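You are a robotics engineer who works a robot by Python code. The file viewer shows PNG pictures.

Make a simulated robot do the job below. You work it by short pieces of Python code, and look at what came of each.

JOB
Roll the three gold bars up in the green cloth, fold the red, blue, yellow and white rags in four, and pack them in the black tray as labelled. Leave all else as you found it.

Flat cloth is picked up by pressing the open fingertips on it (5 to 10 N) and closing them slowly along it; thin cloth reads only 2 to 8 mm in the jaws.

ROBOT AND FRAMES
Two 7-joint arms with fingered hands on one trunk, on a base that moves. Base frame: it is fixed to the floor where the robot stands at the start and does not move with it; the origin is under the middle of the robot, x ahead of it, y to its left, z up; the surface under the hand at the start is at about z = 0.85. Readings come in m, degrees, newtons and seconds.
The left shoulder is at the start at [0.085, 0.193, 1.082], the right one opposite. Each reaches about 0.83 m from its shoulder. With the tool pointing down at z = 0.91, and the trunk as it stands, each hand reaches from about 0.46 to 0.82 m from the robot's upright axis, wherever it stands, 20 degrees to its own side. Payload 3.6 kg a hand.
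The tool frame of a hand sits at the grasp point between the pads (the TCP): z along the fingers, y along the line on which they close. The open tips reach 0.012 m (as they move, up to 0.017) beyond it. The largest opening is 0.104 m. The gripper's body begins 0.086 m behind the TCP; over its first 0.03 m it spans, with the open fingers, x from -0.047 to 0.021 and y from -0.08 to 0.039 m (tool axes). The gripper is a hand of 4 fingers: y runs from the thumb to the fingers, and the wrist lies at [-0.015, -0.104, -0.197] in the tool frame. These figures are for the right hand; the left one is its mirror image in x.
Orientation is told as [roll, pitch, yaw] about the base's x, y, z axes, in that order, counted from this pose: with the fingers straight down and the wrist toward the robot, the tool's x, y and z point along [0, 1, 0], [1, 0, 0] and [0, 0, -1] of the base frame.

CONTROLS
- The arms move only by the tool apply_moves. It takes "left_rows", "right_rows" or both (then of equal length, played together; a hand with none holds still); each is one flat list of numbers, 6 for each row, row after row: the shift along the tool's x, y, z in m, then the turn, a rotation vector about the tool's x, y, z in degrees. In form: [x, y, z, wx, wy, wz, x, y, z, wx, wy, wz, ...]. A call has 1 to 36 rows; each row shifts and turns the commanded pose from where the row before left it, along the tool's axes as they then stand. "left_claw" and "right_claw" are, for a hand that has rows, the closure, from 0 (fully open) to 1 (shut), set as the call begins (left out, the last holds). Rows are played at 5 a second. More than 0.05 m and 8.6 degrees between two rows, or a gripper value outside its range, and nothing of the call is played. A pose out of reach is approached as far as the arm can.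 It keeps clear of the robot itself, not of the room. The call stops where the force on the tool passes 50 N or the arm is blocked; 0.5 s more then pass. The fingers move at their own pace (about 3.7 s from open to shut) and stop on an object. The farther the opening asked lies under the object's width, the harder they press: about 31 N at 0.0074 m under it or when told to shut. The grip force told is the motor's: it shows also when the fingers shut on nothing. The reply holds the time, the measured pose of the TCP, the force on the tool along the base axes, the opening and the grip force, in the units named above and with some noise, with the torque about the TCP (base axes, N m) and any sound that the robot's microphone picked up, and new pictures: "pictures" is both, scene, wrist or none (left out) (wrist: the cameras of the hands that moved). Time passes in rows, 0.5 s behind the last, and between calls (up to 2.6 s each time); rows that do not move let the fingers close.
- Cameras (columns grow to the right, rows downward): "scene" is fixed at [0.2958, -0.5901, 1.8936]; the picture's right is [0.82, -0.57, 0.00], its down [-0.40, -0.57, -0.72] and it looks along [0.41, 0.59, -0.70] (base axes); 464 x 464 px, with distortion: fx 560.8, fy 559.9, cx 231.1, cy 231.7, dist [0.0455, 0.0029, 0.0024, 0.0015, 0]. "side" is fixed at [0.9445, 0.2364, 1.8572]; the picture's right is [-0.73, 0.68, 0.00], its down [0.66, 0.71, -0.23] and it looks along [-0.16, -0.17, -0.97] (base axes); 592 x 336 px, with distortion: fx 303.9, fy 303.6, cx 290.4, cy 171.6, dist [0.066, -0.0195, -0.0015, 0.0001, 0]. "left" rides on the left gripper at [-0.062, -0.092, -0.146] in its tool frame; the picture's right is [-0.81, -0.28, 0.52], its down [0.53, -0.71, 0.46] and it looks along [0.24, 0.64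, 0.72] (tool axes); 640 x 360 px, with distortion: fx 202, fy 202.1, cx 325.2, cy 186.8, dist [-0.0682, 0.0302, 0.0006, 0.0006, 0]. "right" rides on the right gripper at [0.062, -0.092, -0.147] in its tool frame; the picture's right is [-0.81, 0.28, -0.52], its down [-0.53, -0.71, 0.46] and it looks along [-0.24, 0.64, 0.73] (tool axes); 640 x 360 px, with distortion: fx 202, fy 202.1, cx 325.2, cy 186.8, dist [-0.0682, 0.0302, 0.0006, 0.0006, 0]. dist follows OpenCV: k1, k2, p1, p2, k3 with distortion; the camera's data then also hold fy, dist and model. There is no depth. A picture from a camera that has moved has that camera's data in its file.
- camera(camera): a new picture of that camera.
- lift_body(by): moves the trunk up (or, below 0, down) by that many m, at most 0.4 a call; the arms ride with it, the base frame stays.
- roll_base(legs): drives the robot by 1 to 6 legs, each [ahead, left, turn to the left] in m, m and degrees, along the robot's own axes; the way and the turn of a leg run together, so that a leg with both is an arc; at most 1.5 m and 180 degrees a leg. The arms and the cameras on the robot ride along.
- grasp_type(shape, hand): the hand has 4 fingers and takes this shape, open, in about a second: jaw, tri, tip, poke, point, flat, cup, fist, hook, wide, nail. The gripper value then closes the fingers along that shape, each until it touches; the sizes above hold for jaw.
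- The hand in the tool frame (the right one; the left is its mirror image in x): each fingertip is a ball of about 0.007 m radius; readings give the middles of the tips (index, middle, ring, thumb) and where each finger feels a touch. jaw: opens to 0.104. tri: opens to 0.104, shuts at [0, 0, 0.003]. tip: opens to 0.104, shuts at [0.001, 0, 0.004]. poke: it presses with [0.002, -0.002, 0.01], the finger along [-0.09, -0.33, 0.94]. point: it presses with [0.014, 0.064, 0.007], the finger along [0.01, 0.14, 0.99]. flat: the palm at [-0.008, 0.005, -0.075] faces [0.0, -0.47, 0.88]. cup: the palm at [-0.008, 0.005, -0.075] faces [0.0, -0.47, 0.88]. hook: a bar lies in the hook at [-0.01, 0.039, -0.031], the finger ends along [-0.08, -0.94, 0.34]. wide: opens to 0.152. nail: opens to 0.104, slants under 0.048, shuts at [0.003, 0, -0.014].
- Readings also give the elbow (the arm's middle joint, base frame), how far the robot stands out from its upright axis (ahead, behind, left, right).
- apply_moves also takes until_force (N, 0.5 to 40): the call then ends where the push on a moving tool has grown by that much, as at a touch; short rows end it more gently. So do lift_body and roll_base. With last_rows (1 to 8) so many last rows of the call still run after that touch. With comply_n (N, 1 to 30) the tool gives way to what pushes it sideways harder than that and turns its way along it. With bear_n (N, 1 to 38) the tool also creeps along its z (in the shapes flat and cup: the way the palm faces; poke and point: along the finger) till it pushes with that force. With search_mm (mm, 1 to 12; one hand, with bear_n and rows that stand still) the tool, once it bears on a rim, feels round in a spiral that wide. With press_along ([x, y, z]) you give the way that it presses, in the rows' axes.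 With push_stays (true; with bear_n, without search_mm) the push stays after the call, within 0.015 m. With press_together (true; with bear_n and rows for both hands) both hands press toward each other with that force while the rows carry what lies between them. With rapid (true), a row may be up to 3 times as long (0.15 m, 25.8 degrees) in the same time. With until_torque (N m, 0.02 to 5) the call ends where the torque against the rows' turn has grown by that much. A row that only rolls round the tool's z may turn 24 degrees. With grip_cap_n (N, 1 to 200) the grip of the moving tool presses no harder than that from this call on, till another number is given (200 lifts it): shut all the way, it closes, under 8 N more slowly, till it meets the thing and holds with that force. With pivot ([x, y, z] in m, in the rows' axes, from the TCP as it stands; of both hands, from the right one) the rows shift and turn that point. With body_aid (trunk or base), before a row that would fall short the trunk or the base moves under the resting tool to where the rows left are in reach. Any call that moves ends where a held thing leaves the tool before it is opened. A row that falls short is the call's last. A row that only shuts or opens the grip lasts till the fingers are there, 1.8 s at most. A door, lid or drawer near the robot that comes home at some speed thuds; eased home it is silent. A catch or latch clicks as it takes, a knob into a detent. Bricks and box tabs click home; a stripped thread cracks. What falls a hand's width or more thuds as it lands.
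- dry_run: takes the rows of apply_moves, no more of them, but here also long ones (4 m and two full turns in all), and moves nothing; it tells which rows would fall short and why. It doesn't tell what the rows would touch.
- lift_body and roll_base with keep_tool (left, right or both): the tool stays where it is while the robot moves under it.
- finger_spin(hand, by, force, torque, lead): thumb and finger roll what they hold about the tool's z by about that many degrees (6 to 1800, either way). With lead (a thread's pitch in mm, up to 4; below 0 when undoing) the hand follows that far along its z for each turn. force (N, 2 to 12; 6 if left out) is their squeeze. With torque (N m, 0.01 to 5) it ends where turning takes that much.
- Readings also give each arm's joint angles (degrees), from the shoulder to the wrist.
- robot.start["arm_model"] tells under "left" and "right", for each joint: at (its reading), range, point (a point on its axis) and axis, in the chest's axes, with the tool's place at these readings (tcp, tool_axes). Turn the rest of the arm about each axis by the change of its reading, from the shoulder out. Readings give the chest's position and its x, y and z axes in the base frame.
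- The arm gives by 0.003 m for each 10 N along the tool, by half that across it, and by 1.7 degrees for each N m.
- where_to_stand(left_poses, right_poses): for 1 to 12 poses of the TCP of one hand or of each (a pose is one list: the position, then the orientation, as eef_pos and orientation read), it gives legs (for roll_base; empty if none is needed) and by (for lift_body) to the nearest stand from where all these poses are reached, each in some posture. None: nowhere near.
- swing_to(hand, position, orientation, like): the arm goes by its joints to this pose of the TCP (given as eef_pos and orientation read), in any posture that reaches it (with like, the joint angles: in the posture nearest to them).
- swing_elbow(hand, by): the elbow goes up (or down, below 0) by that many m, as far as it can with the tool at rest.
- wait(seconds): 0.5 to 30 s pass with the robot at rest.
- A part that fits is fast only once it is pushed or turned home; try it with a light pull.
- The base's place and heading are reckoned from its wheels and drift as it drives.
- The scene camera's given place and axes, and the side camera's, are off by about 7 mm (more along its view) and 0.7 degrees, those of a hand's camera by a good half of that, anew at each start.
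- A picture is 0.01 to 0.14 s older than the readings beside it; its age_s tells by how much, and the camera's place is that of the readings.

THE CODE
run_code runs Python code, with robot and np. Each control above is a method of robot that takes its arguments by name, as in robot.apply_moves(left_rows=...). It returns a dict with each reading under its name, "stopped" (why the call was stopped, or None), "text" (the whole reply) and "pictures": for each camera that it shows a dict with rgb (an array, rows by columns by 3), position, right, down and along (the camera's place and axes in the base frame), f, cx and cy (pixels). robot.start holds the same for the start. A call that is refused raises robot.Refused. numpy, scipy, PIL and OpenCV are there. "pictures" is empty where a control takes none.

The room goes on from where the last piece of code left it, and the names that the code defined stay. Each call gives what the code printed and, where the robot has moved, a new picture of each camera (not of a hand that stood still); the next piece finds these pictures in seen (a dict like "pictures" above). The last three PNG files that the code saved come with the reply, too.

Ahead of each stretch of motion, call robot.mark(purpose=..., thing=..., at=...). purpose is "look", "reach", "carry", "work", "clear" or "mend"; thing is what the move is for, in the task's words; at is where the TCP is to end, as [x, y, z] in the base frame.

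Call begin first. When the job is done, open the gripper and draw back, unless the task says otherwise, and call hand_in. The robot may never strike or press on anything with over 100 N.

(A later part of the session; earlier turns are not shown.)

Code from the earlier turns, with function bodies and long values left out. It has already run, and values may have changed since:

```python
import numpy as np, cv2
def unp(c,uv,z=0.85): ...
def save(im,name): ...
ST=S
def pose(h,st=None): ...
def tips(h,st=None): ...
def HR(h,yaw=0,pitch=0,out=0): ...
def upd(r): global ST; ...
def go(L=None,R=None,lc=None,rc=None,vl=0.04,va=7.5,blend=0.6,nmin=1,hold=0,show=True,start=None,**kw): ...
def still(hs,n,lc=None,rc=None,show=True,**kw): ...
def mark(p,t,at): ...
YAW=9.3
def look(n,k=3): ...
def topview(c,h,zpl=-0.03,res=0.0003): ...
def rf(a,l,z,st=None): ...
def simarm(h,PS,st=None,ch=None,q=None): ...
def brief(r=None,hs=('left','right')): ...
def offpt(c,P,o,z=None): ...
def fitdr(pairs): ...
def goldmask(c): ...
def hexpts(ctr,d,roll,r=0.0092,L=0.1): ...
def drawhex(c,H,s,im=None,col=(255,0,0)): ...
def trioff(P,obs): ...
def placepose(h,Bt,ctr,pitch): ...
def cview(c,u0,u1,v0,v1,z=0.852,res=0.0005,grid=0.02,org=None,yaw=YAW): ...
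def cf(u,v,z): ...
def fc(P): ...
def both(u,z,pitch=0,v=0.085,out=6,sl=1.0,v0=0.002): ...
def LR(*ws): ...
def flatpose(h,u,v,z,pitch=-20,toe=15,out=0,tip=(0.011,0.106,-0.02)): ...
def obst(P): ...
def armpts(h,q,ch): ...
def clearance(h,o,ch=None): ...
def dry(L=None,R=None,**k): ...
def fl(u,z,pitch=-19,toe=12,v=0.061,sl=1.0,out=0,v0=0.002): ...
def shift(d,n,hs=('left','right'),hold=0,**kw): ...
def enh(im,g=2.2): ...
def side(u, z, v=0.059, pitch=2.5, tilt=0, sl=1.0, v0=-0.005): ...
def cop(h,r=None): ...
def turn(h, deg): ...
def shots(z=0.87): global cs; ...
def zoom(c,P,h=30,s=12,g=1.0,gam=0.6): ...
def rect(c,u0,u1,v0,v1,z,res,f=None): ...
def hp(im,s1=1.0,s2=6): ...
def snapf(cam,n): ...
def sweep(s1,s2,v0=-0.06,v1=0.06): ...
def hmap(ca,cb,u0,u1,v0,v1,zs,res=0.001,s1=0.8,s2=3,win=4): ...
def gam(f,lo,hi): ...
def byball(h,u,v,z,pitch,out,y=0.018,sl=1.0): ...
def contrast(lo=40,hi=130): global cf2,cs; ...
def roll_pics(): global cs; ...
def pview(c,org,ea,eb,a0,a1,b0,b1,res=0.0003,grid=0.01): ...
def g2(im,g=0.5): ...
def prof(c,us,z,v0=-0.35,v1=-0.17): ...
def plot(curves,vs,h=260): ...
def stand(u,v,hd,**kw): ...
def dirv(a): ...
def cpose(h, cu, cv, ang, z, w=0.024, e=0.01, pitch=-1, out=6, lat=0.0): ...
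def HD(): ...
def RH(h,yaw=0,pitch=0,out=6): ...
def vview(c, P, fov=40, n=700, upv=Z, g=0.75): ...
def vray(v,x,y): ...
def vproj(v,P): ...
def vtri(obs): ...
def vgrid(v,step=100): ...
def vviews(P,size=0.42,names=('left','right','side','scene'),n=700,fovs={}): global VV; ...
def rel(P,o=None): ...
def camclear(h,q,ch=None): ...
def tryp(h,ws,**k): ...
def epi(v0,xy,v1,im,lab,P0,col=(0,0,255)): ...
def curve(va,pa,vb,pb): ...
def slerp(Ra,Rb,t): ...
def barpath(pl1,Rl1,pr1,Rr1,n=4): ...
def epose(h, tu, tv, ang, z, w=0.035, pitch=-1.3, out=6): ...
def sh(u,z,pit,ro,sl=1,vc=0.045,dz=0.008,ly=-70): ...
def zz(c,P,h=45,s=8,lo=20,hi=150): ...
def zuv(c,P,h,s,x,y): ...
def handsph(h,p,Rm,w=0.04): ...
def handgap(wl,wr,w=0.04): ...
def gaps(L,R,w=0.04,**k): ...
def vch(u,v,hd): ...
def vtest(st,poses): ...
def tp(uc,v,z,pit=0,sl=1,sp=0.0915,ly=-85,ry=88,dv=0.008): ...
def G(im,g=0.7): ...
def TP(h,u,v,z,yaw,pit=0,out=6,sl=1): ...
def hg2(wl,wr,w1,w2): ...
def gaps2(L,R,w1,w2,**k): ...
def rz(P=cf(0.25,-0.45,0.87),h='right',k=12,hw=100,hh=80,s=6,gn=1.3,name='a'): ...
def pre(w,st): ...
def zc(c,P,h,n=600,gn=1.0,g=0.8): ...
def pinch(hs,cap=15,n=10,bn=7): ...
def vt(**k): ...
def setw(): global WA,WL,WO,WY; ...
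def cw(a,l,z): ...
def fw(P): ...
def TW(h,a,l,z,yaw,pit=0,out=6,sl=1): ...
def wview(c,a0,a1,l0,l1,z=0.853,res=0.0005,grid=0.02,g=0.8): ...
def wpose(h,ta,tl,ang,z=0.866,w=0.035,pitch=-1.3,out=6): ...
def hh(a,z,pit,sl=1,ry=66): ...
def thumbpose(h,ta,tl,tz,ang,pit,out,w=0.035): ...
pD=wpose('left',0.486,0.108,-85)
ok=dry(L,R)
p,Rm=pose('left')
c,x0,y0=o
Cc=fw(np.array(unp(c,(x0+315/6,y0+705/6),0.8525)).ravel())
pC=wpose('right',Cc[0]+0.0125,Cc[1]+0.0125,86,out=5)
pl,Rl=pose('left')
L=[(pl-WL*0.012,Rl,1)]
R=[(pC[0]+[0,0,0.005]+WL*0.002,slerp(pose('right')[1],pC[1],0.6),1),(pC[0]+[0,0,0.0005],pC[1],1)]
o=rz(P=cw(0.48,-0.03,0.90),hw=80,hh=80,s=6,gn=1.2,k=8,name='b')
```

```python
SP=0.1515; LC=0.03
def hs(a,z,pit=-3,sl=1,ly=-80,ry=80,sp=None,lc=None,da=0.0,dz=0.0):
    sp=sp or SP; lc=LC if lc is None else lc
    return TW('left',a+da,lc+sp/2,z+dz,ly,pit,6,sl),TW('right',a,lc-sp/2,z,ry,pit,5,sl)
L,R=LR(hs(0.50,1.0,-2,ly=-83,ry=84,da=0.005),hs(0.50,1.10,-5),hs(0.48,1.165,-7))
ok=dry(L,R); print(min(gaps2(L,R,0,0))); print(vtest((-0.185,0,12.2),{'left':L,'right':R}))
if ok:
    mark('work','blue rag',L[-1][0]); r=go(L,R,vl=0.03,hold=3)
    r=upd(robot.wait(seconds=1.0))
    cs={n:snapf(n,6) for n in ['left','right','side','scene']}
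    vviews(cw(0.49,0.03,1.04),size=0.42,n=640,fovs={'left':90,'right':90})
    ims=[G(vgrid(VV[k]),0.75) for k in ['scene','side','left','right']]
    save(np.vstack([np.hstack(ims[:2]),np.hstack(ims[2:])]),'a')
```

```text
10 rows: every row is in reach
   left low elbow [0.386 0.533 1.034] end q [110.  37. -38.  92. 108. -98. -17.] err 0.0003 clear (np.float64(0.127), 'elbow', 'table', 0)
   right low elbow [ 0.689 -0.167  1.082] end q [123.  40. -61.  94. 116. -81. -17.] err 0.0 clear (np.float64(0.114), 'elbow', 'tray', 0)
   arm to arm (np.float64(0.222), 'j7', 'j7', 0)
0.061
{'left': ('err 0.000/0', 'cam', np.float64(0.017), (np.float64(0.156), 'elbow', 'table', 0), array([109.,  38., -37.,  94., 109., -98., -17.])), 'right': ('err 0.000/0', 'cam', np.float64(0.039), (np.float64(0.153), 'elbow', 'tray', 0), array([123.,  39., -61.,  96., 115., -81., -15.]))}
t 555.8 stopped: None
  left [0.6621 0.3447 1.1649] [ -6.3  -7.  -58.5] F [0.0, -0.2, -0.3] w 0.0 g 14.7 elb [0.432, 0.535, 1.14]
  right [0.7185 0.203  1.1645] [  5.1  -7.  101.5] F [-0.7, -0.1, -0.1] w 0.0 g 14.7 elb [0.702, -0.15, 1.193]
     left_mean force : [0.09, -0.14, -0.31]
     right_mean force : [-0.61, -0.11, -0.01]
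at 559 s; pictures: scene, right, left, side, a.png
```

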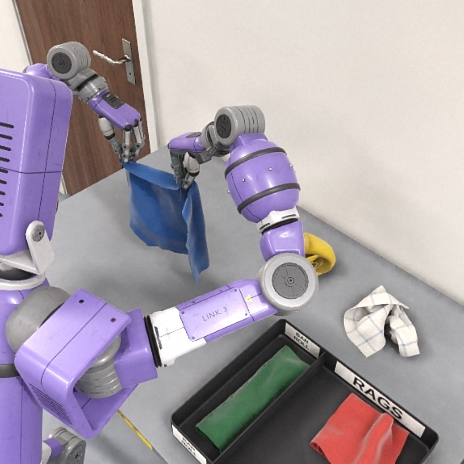

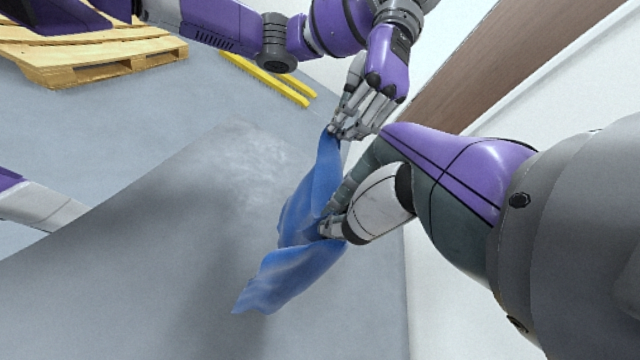

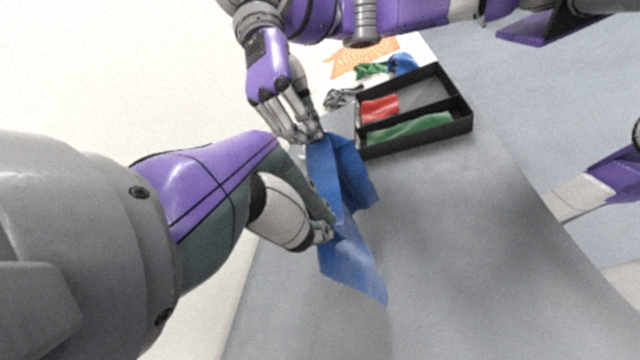

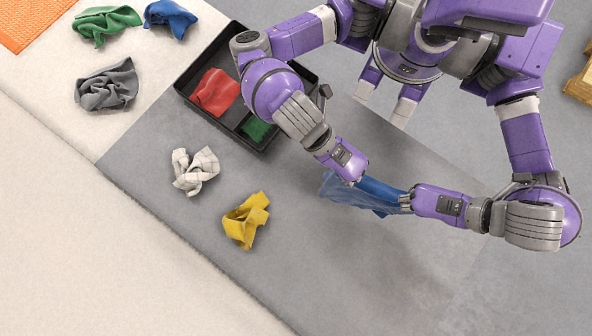

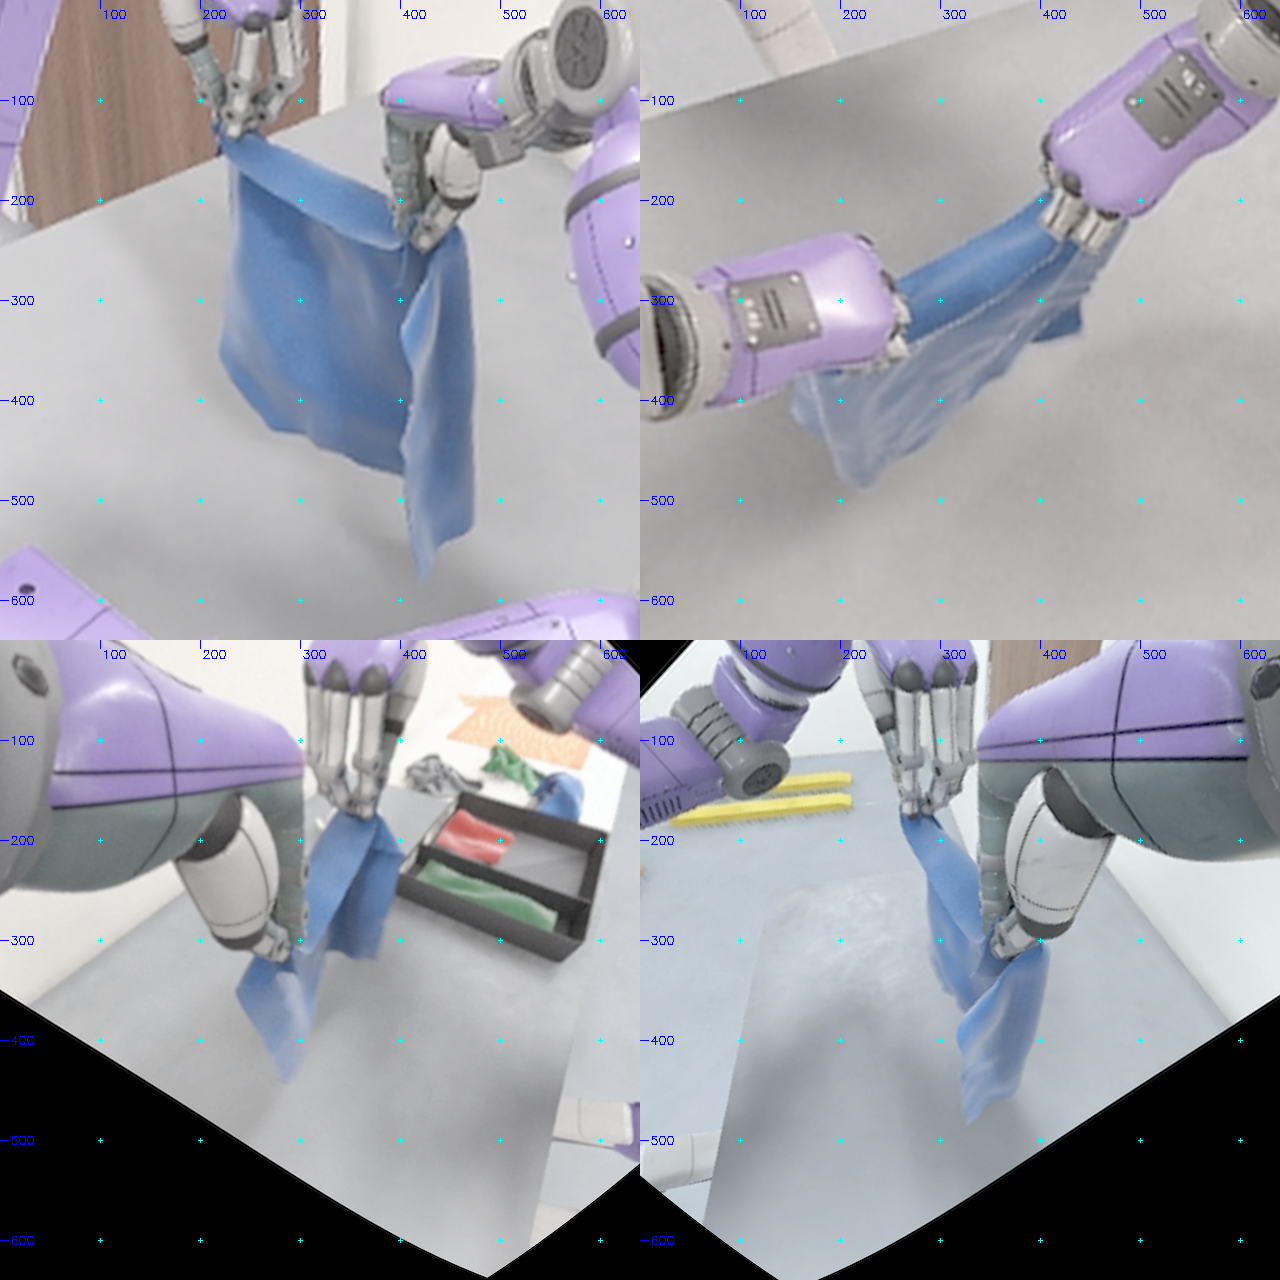

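```python
def vw(**k):
    p,e=vtri([(VV[n],xy) for n,xy in k.items()]); return fw(p).round(3),e
print('R bottom',vw(scene=(425,580),right=(328,482),left=(378,318)))
print('R bump',vw(scene=(402,330),right=(316,398),left=(402,212)))
print('R fold bottom',vw(scene=(475,530),right=(376,455)))
print('R top',vw(scene=(465,232),right=(408,308)))
print('L a',vw(scene=(220,355),side=(152,410)), vw(side=(222,487),left=(285,442)), vw(side=(152,410),left=(285,442)),vw(scene=(220,355),left=(285,442)),vw(scene=(270,430),side=(222,487)))
save(np.hstack([zc(cs['side'],cw(0.49,0.05,1.02),50,750,g=0.7),zc(cs['left'],cw(0.49,0.10,1.0),75,750,g=0.7)]),'a')
```

```text
R bottom (array([ 0.45 , -0.094,  0.914]), [0.007, 0.0046, 0.0035])
R bump (array([ 0.447, -0.073,  1.116]), [0.0067, 0.0051, 0.0035])
R fold bottom (array([ 0.514, -0.087,  0.905]), [0.0036, 0.0036])
R top (array([ 0.495, -0.077,  1.174]), [0.004, 0.004])
L a (array([ 0.443, -0.034,  1.063]), [0.0772, 0.0772]) (array([ 0.517, -0.005,  0.618]), [0.0774, 0.0774]) (array([0.474, 0.004, 0.812]), [0.1074, 0.1074]) (array([0.49 , 0.131, 0.943]), [0.0014, 0.0014]) (array([ 0.492, -0.021,  0.955]), [0.0727, 0.0727])
at 559 s; pictures: a.png
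```

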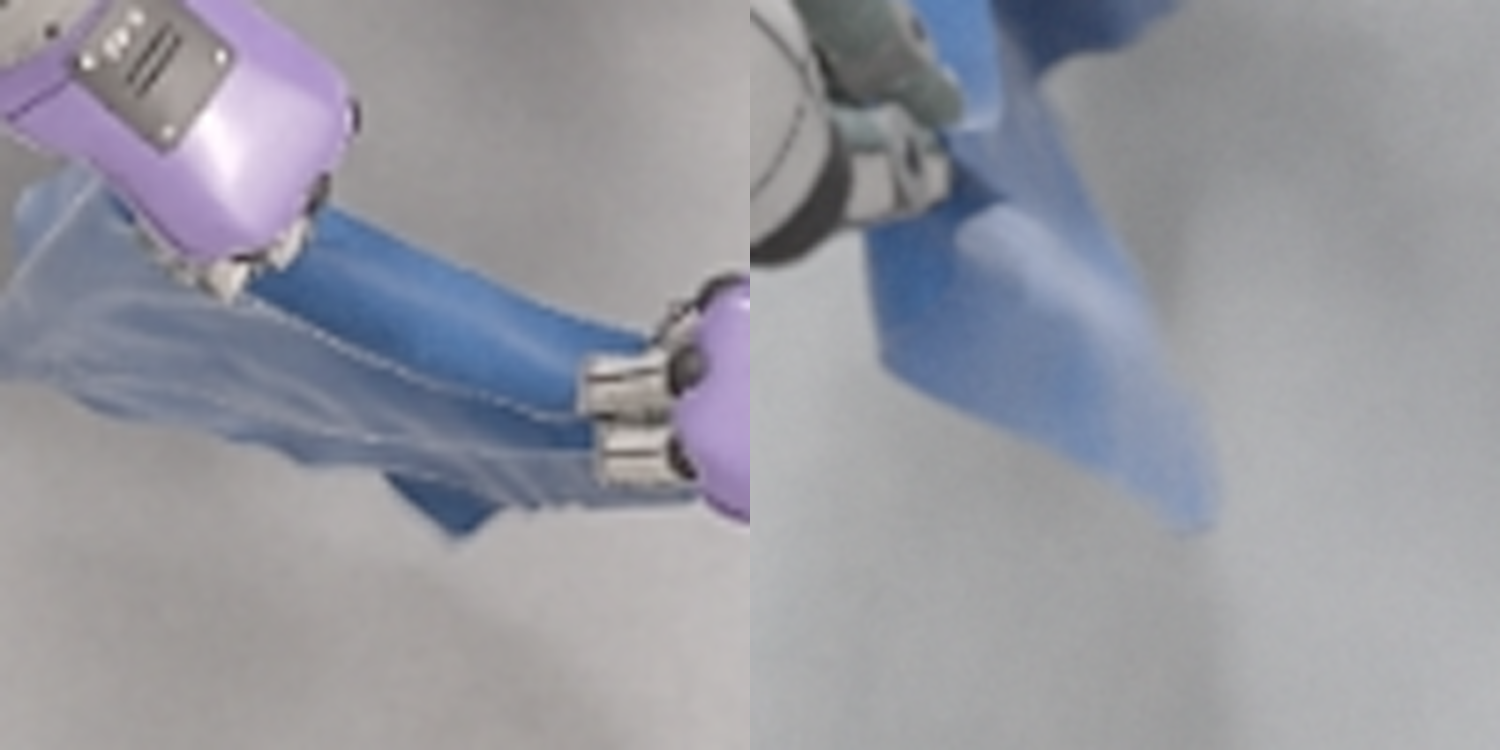

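```python
for nm,k,xy in [('tip','side',(440,337)),('tipL','side',(392,343)),('tipR','side',(440,305)),('hem','scene',(270,430)),('hem2','scene',(403,475))]:
    v=VV[k]; d=vray(v,*xy); print(nm,[fw(v['o']+d*(z-v['o'][2])/d[2]).round(3) for z in (0.89,0.905,0.92,0.94)])
save(np.hstack([zc(cs['scene'],cw(0.49,0.09,0.94),40,700,g=0.7),zc(cs['right'],cw(0.49,0.08,0.94),40,700,g=0.7)]),'a')
```

```text
tip [array([0.509, 0.126, 0.89 ]), array([0.512, 0.123, 0.905]), array([0.515, 0.119, 0.92 ]), array([0.519, 0.115, 0.94 ])]
tipL [array([0.495, 0.092, 0.89 ]), array([0.498, 0.089, 0.905]), array([0.501, 0.086, 0.92 ]), array([0.505, 0.082, 0.94 ])]
tipR [array([0.487, 0.14 , 0.89 ]), array([0.49 , 0.136, 0.905]), array([0.494, 0.133, 0.92 ]), array([0.498, 0.128, 0.94 ])]
hem [array([0.499, 0.089, 0.89 ]), array([0.489, 0.078, 0.905]), array([0.479, 0.068, 0.92 ]), array([0.465, 0.053, 0.94 ])]
hem2 [array([ 0.533, -0.011,  0.89 ]), array([ 0.522, -0.02 ,  0.905]), array([ 0.511, -0.029,  0.92 ]), array([ 0.496, -0.041,  0.94 ])]
at 559 s; pictures: a.png
```

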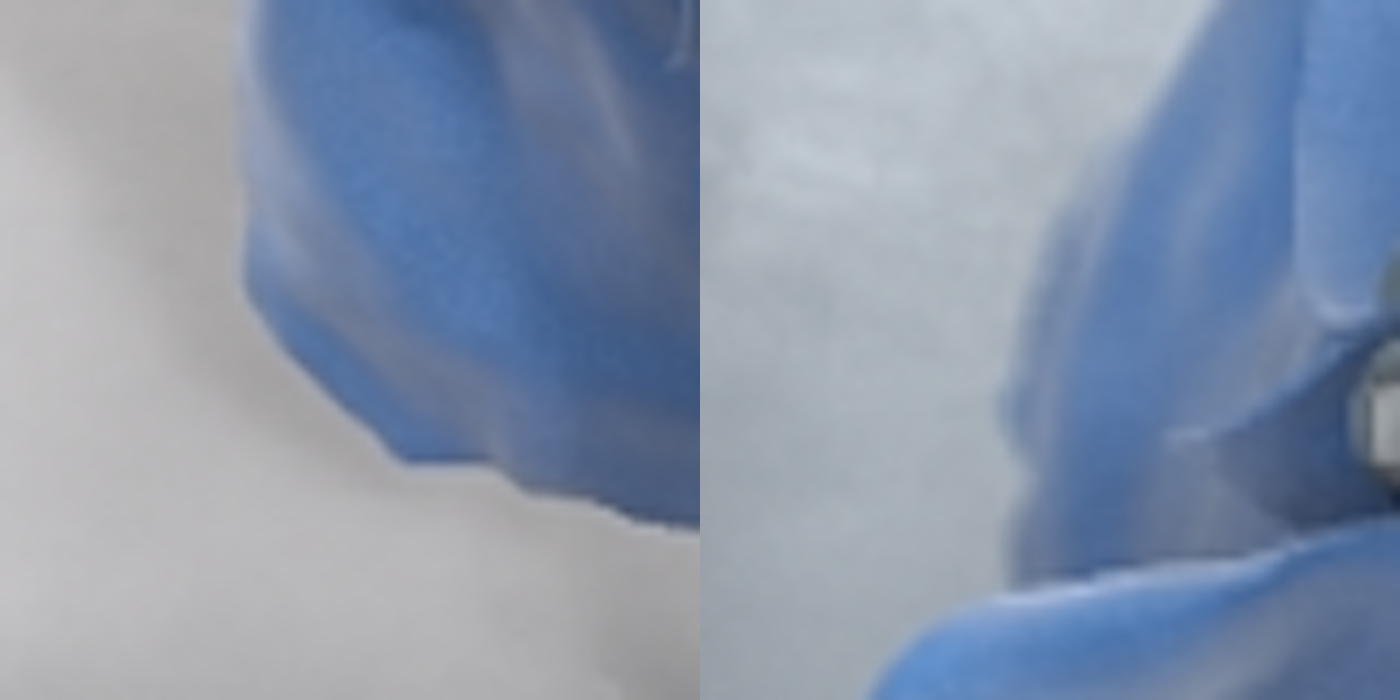

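```python
L,R=LR(hs(0.435,1.13,-4,0.8,ry=90,lc=-0.035),hs(0.425,1.102,-3,0.5,ry=93,lc=-0.025),hs(0.437,1.092,-3,0.5,ry=93,lc=0.02),hs(0.455,1.078,-3,0.5,ry=92,lc=0.06))
ok=dry(L,R); print(min(gaps2(L,R,0,0))); print(vtest((-0.185,0,12.2),{'left':L,'right':R}))
if ok:
    mark('work','blue rag',L[-1][0]); r=go(L,R,vl=0.02,hold=2)
    cs={n:snapf(n,6) for n in ['left','right','side','scene']}
    vviews(cw(0.46,0.03,0.96),size=0.42,n=640,fovs={'left':80,'right':80})
    ims=[G(vgrid(VV[k]),0.75) for k in ['scene','side','left','right']]
    save(np.vstack([np.hstack(ims[:2]),np.hstack(ims[2:])]),'a')
```

```text
12 rows: every row is in reach
   left low elbow [0.379 0.558 1.095] end q [ 97.  46. -38. 105. 106. -94. -21.] err 0.0001 clear (np.float64(0.188), 'elbow', 'table', 11)
   right low elbow [ 0.707 -0.132  1.154] end q [115.  36. -65. 100. 113. -79. -24.] err 0.0002 clear (np.float64(0.186), 'elbow', 'tray', 11)
   arm to arm (np.float64(0.228), 'j7', 'j7', 6)
0.06
{'left': ('err 0.000/0', 'cam', np.float64(0.026), (np.float64(0.187), 'elbow', 'table', 3), array([ 96.,  48., -37., 106., 107., -94., -21.])), 'right': ('err 0.000/0', 'cam', np.float64(0.026), (np.float64(0.186), 'elbow', 'tray', 3), array([115.,  36., -65., 102., 112., -78., -23.]))}
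t 563.9 stopped: None
  left [0.6285 0.3622 1.078 ] [ -5.9  -3.  -58.6] F [0.2, 0.0, -0.3] w 0.0 g 14.4 elb [0.38, 0.558, 1.095]
  right [0.6834 0.221  1.0783] [  4.8  -3.1 113.7] F [-0.6, 0.0, 0.1] w 0.0 g 15.0 elb [0.707, -0.133, 1.155]
     left_mean force : [0.2, -0.09, -0.25]
     right_mean force : [-0.53, -0.02, 0.12]
at 564 s; pictures: scene, right, left, side, a.png
```

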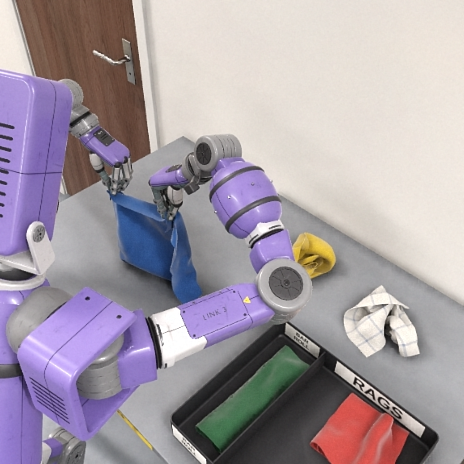

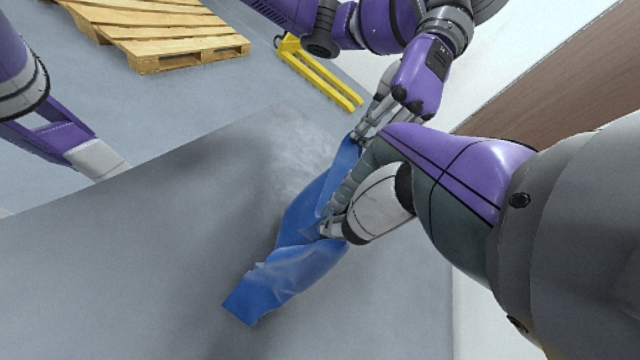

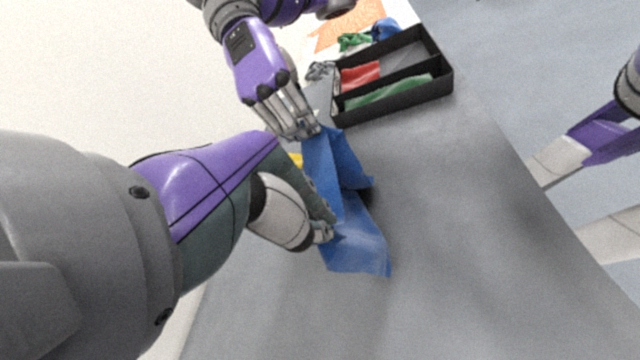

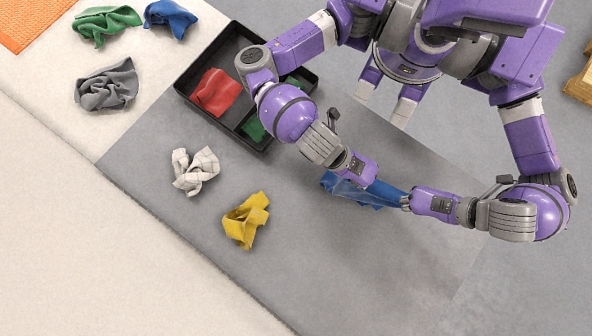

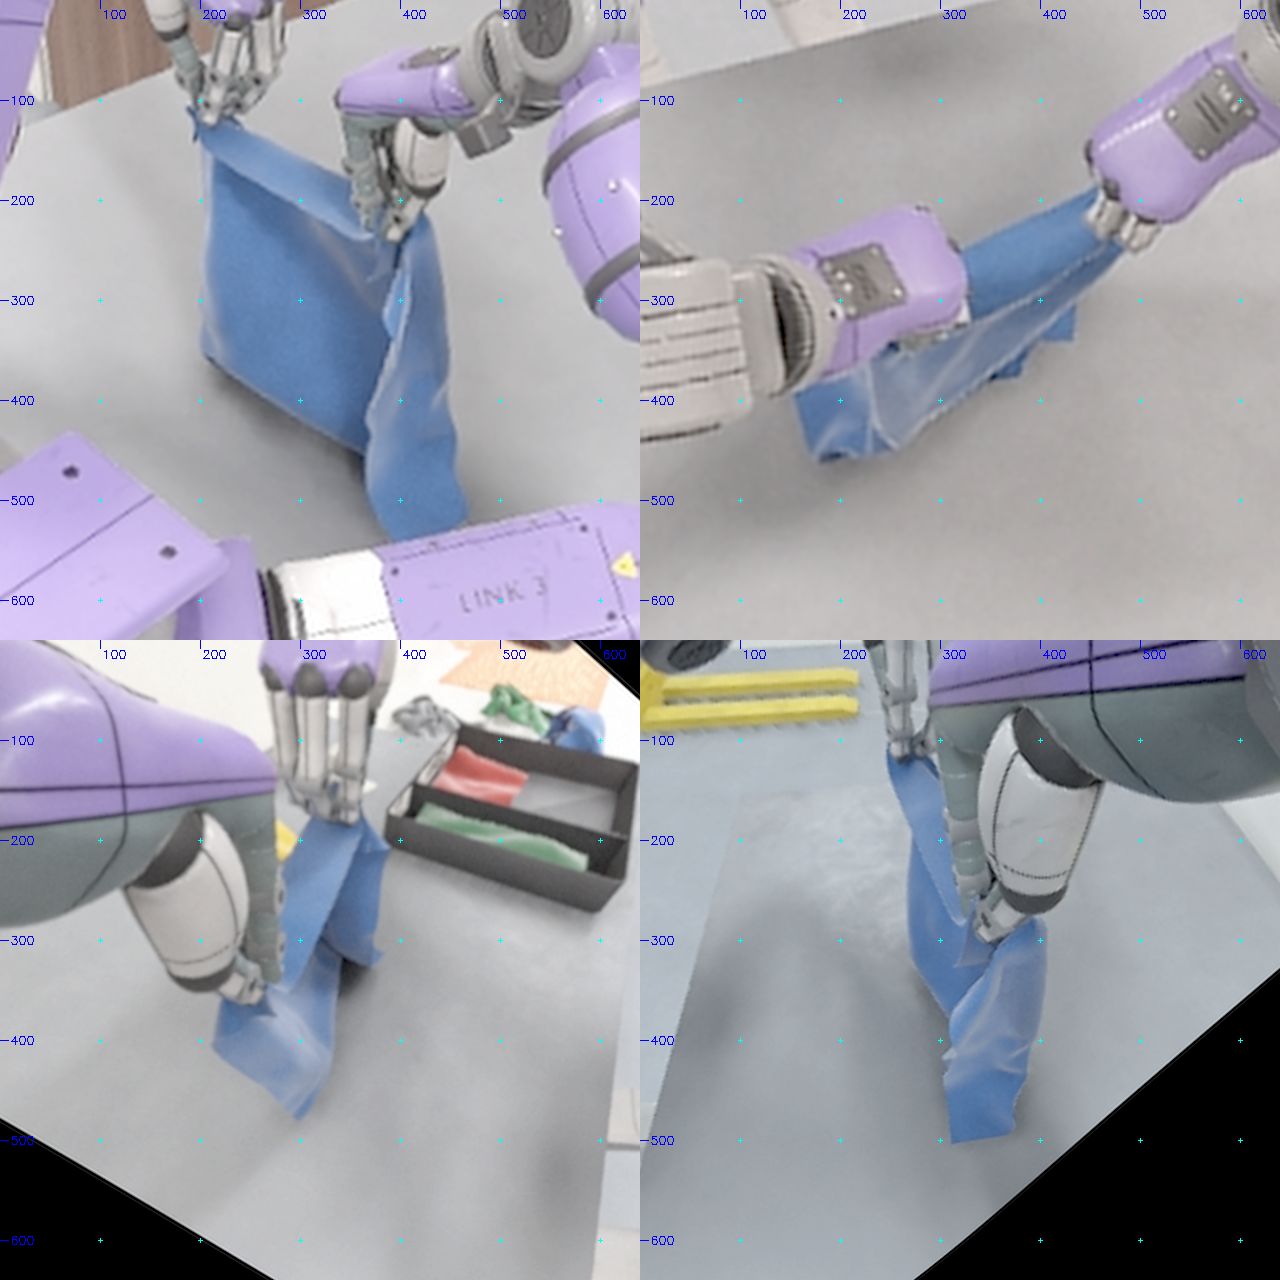

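```python
save(np.hstack([wview(cs[n],0.38,0.60,-0.16,0.20,res=0.0006) for n in ['side','right']]),'a')
x,y,h=ST['robot x, y, heading']; ub,vb,_=fc(np.array([x,y,0])); print(ub,vb,h-YAW)
for back in (0.08,0.10,0.12):
    st=(ub-back*np.cos(np.radians(h-YAW)),vb-back*np.sin(np.radians(h-YAW)),h-YAW)
    L,R=LR(hs(0.455,1.078,ry=92,lc=0.06),hs(0.40,1.03,ry=90,lc=0.06),hs(0.33,0.975,ry=88,lc=0.06),hs(0.45,0.89,ry=85,lc=0.06))
    print(back,vtest(st,{'left':L,'right':R}))
```

```text
-0.19281870096029155 0.0038103228190851197 12.2
0.08 {'left': ('err 0.000/0', 'cam', np.float64(0.01), (np.float64(0.117), 'elbow', 'table', 3), array([ 82.,  39., -45.,  86.,  93., -81., -46.])), 'right': ('err 0.000/0', 'cam', np.float64(0.016), (np.float64(0.101), 'bulb', 'tray', 3), array([ 99.,  33., -74.,  85., 101., -64., -40.]))}
0.1 {'left': ('err 0.000/0', 'cam', np.float64(0.005), (np.float64(0.122), 'elbow', 'table', 3), array([ 84.,  37., -46.,  80.,  93., -82., -48.])), 'right': ('err 0.000/0', 'cam', np.float64(0.011), (np.float64(0.101), 'fore', 'tray', 3), array([100.,  30., -73.,  78., 102., -66., -43.]))}
0.12 {'left': ('err 0.000/0', 'cam', np.float64(-0.0), (np.float64(0.129), 'elbow', 'table', 3), array([ 87.,  34., -46.,  73.,  92., -83., -52.])), 'right': ('err 0.000/0', 'cam', np.float64(0.005), (np.float64(0.103), 'fore', 'tray', 3), array([100.,  27., -73.,  71., 104., -67., -47.]))}
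at 564 s; pictures: a.png
```

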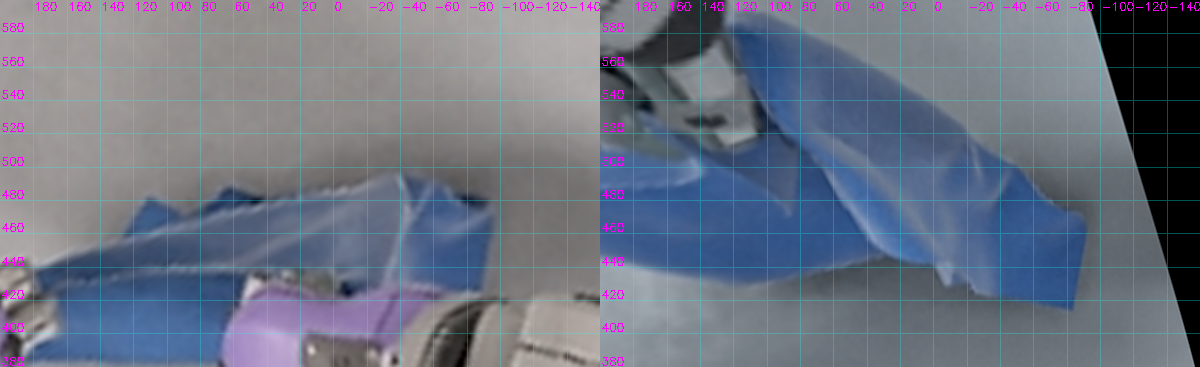

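```python
st=(ub,vb,12.2)
for a,pit,ly,ry,ro in [(0.58,-12,-75,90,5),(0.60,-16,-75,90,5),(0.60,-16,-72,90,-5),(0.60,-22,-72,90,5),(0.62,-20,-70,88,5)]:
    l=TW('left',a,0.03+SP/2,1.12,ly,pit,6); r_=TW('right',a,0.03-SP/2,1.12,ry,pit,ro)
    print(a,pit,ly,ry,ro,{k:v[:3] for k,v in vtest(st,{'left':[l],'right':[r_]}).items()})
```

```text
0.58 -12 -75 90 5 {'left': ('err 0.000/0', 'cam', np.float64(0.014)), 'right': ('err 0.000/0', 'cam', np.float64(0.003))}
0.6 -16 -75 90 5 {'left': ('err 0.000/0', 'cam', np.float64(0.01)), 'right': ('err 0.000/0', 'cam', np.float64(-0.003))}
0.6 -16 -72 90 -5 {'left': ('err 0.000/0', 'cam', np.float64(0.016)), 'right': ('err 0.000/0', 'cam', np.float64(0.011))}
0.6 -22 -72 90 5 {'left': ('err 0.000/0', 'cam', np.float64(0.018)), 'right': ('err 0.000/0', 'cam', np.float64(-0.001))}
0.62 -20 -70 88 5 {'left': ('err 0.000/0', 'cam', np.float64(0.016)), 'right': ('err 0.000/0', 'cam', np.float64(-0.005))}
at 564 s; pictures: none, as the robot has not moved
```

```python
def h2(a,l,z,pit,out,sl=1,ly=-78,ry=90): return TW('left',a,l+SP/2,z,ly,pit,out+1,sl),TW('right',a,l-SP/2,z,ry,pit,out,sl)
L,R=LR(h2(0.46,0.05,1.135,-5,3,0.8),h2(0.54,0.015,1.145,-10,-4,0.8,-75),h2(0.597,-0.005,1.135,-14,-7,0.6,-73))
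L2,R2=LR(h2(0.592,0.0,1.108,-14,-7,0.6,-73),h2(0.562,0.04,1.092,-12,-5,0.6,-74),h2(0.51,0.055,1.065,-8,0,0.8,-77),h2(0.45,0.055,1.02,-4,4,0.8,-80,88),h2(0.415,0.055,0.975,-2,5,0.8,-82,86))
ok=dry(L+L2,R+R2); print(min(gaps2(L+L2,R+R2,0,0))); print(vtest(st,{'left':L+L2,'right':R+R2}))
if ok:
    mark('work','blue rag',L2[-1][0]); r=go(L,R,vl=0.02,hold=4,show=False); r=go(L2,R2,vl=0.02,hold=1)
    cs={n:snapf(n,6) for n in ['left','right','side','scene']}
    save(np.hstack([wview(cs[n],0.38,0.66,-0.14,0.22,res=0.0006) for n in ['side','scene']]),'a')
    save(np.hstack([wview(cs[n],0.38,0.66,-0.14,0.22,res=0.0006) for n in ['left','right']]),'b')
```

```text
20 rows: every row is in reach
   left low elbow [0.325 0.563 1.051] end q [ 81.  53. -40. 117. 101. -83. -25.] err 0.0003 clear (np.float64(0.144), 'elbow', 'table', 19)
   right low elbow [ 0.692 -0.177  1.108] end q [105.  45. -71. 117. 100. -66. -16.] err 0.0003 clear (np.float64(0.14), 'elbow', 'tray', 19)
   arm to arm (np.float64(0.226), 'j7', 'j7', 18)
0.059
{'left': ('err 0.000/0', 'cam', np.float64(0.023), (np.float64(0.141), 'elbow', 'table', 7), array([ 80.,  53., -39., 117., 100., -83., -25.])), 'right': ('err 0.000/0', 'cam', np.float64(0.007), (np.float64(0.14), 'elbow', 'tray', 7), array([104.,  45., -71., 117., 100., -66., -16.]))}
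t 573.6 stopped: None
  left [0.5927 0.3431 0.9749] [ -6.   -2.2 -60.6] F [0.3, 0.2, -0.1] w 0.0 g 15.3 elb [0.324, 0.564, 1.053]
  right [0.6482 0.2031 0.9755] [  5.1  -2.3 107.6] F [-0.4, -0.1, 0.0] w 0.0 g 14.7 elb [0.692, -0.177, 1.108]
at 574 s; pictures: scene, right, left, side, a.png, b.png
```

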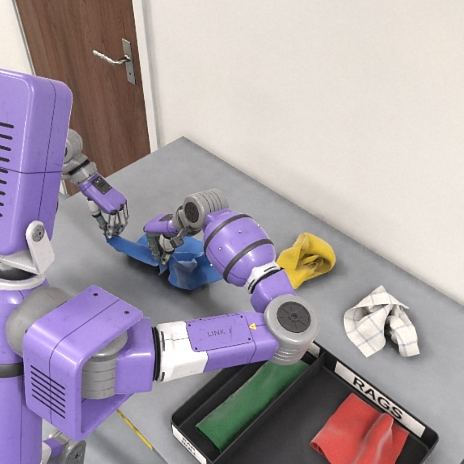

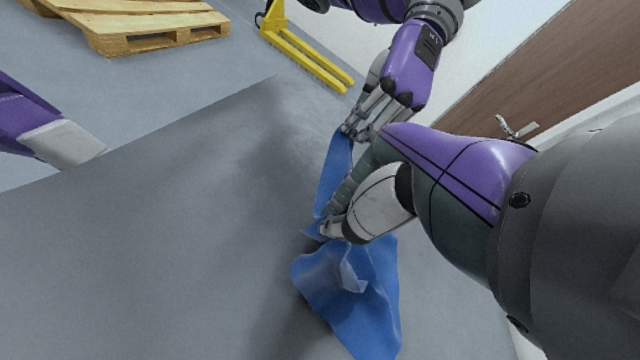

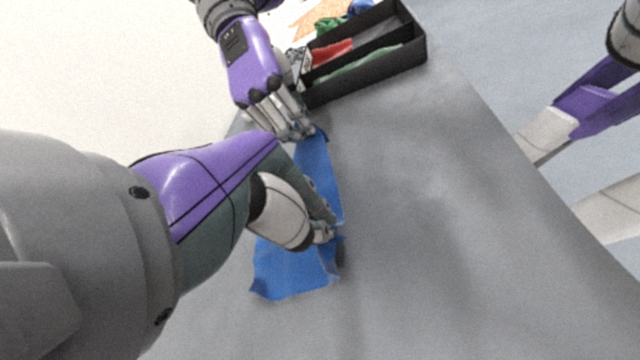

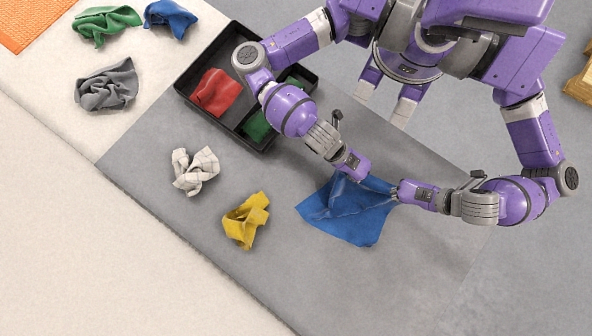

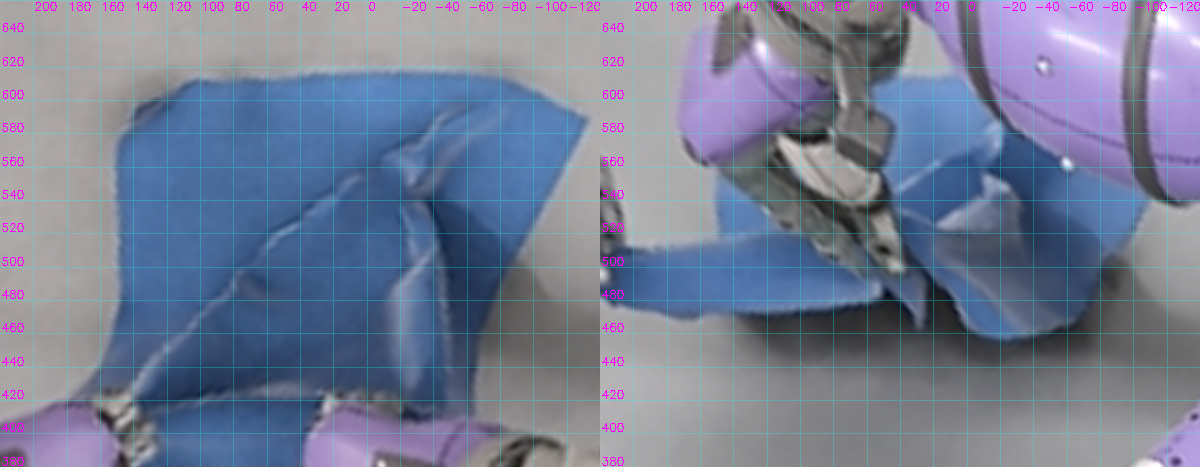

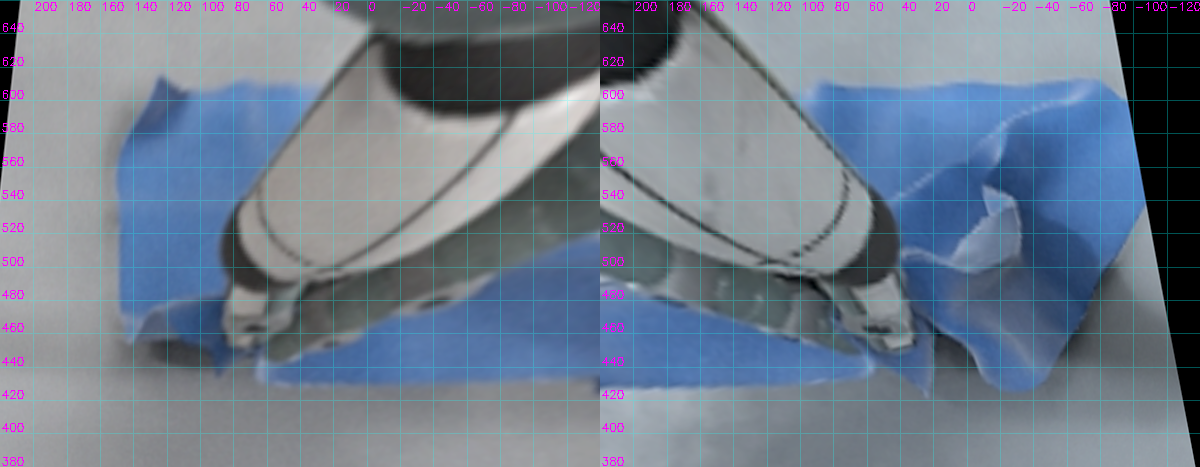

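```python
L,R=LR(h2(0.412,0.01,0.972,-2,5,1,-84,88))
if dry(L,R):
    mark('work','blue rag',L[-1][0]); r=go(L,R,vl=0.012,hold=1)
    cs={n:snapf(n,6) for n in ['left','right','side','scene']}
    vviews(cw(0.49,0.0,0.89),size=0.36,n=640,fovs={'left':70,'right':70})
    ims=[G(vgrid(VV[k]),0.75) for k in ['scene','side','left','right']]
    save(np.vstack([np.hstack(ims[:2]),np.hstack(ims[2:])]),'a')
```

```text
5 rows: every row is in reach
   left low elbow [0.359 0.549 1.043] end q [ 83.  47. -44. 118.  96. -82. -21.] err 0.0002 clear (np.float64(0.136), 'elbow', 'table', 3)
   right low elbow [ 0.691 -0.178  1.108] end q [102.  52. -69. 118. 105. -68. -25.] err 0.0002 clear (np.float64(0.14), 'elbow', 'tray', 0)
   arm to arm (np.float64(0.224), 'j7', 'j7', 3)
t 575.4 stopped: None
  left [0.6065 0.2996 0.9718] [ -6.1  -2.2 -62.4] F [-0.1, 0.1, -0.5] w 0.0 g 15.2 elb [0.359, 0.548, 1.042]
  right [0.6612 0.1589 0.9722] [  5.1  -2.  109. ] F [-0.5, 0.0, 0.3] w 0.0 g 14.6 elb [0.676, -0.215, 1.107]
at 576 s; pictures: scene, right, left, side, a.png
```

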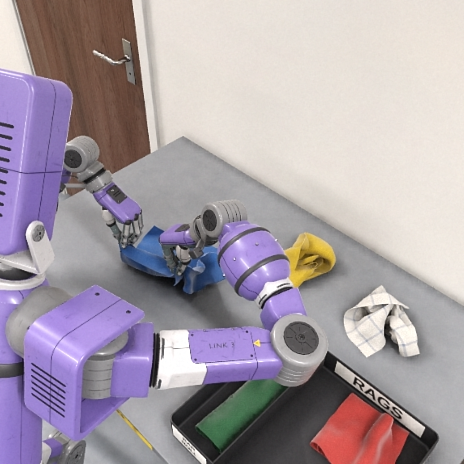

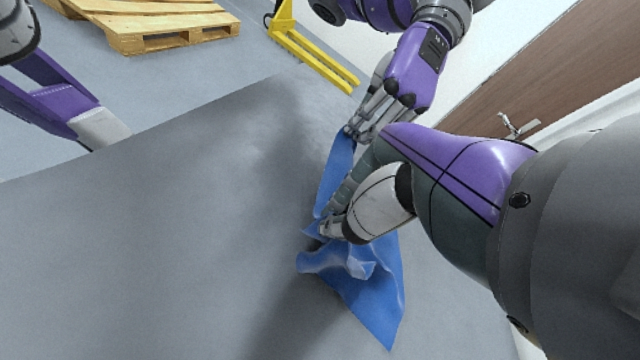

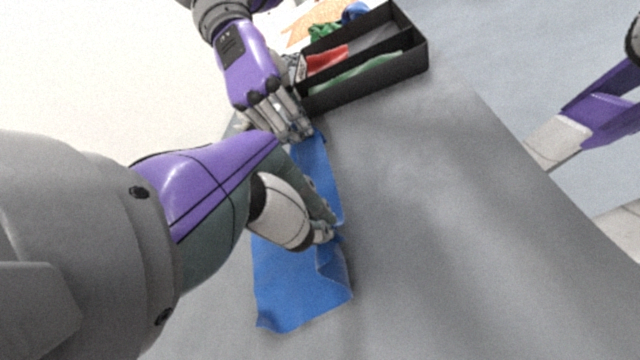

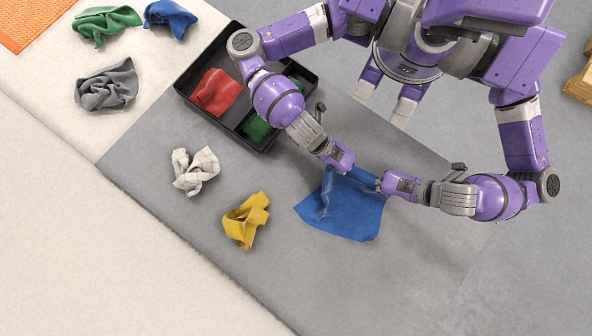

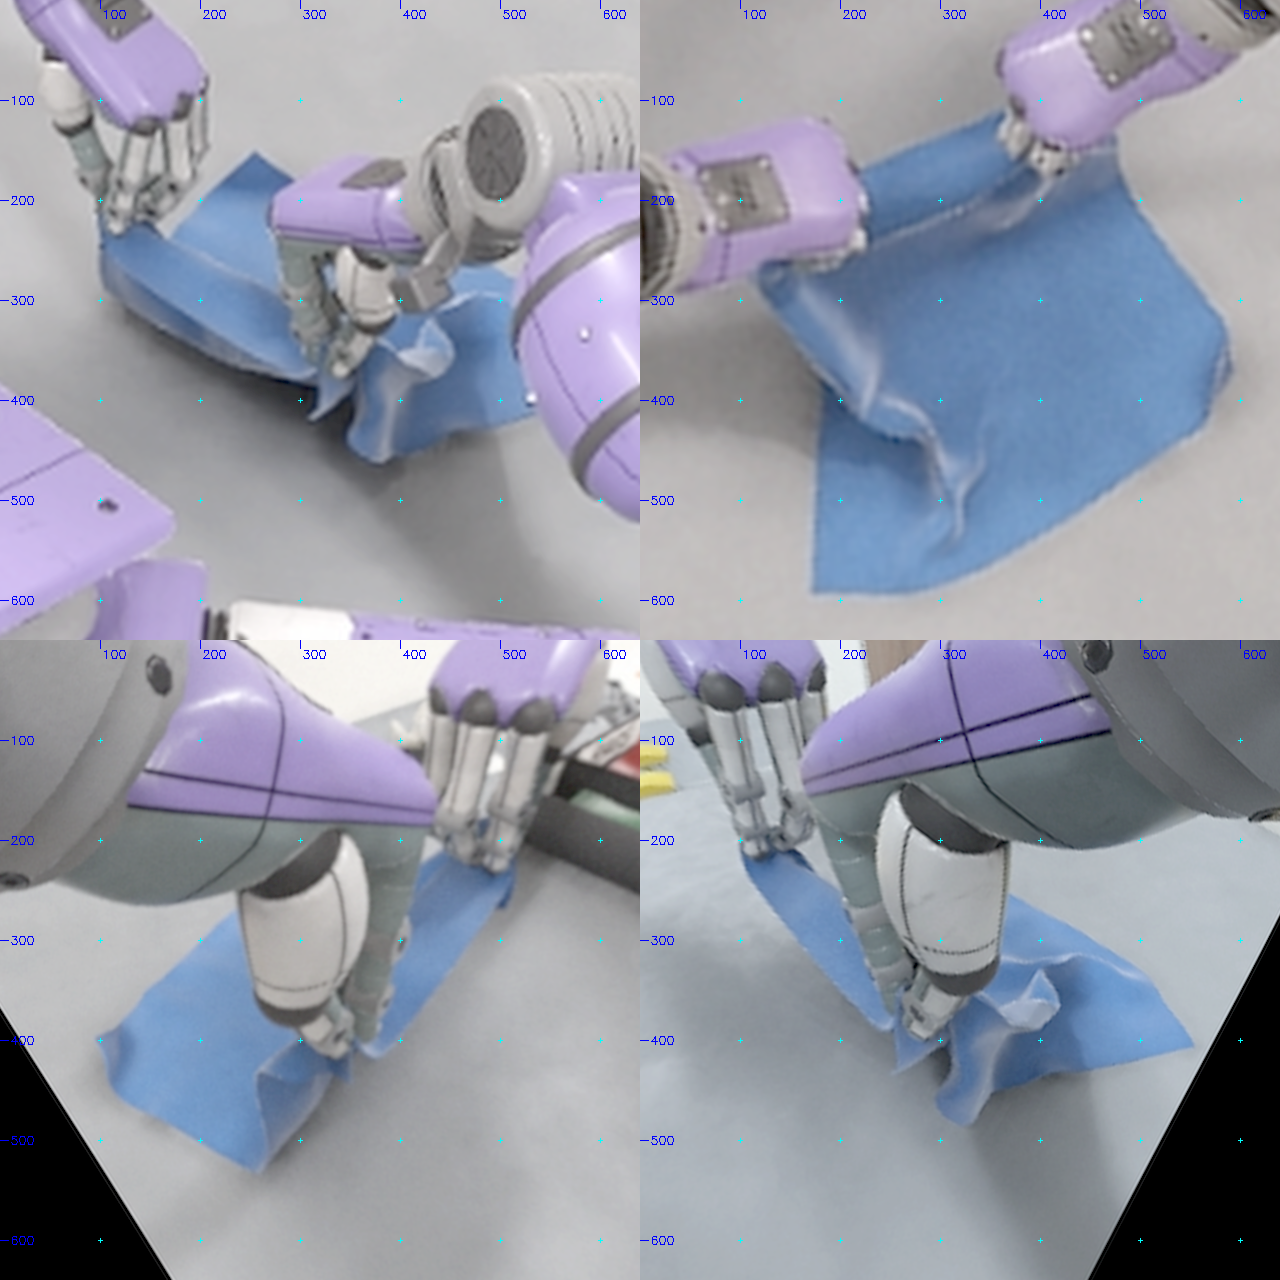

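```python
L,R=LR(h2(0.38,0.012,0.93,-2,5,1,-85,88),h2(0.345,0.012,0.895,-2,5,1,-86,88),h2(0.335,0.018,0.873,-2,5,1,-86,88))
ok=dry(L,R); print(vtest(st,{'left':L,'right':R}))
if ok:
    mark('work','blue rag',L[-1][0]); r=go(L,R,vl=0.018,hold=1)
    cs={n:snapf(n,6) for n in ['left','right','side','scene']}
    save(np.hstack([wview(cs[n],0.28,0.64,-0.18,0.18,res=0.0006) for n in ['side','right']]),'a')
```

```text
7 rows: every row is in reach
   left low elbow [0.279 0.554 1.015] end q [ 64.  56. -48. 131.  86. -69. -25.] err 0.0 clear (np.float64(0.116), 'elbow', 'table', 4)
   right low elbow [ 0.649 -0.245  1.069] end q [ 89.  57. -77. 132.  86. -55. -19.] err 0.0 clear (np.float64(0.082), 'bulb', 'tray', 6)
   arm to arm (np.float64(0.223), 'j7', 'j7', 6)
{'left': ('err 0.000/0', 'cam', np.float64(0.038), (np.float64(0.115), 'elbow', 'table', 1), array([ 64.,  56., -48., 131.,  86., -69., -25.])), 'right': ('err 0.000/0', 'cam', np.float64(0.051), (np.float64(0.082), 'bulb', 'tray', 2), array([ 89.,  57., -77., 132.,  86., -55., -19.]))}
t 578.1 stopped: None
  left [0.5315 0.2809 0.8725] [ -5.8  -1.7 -64.6] F [0.1, 0.0, -0.1] w 0.0 g 14.7 elb [0.279, 0.554, 1.013]
  right [0.5872 0.1386 0.8732] [  5.2  -2.  109.6] F [-0.5, 0.0, 0.5] w 0.0 g 15.2 elb [0.649, -0.245, 1.069]
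at 578 s; pictures: scene, right, left, side, a.png
```

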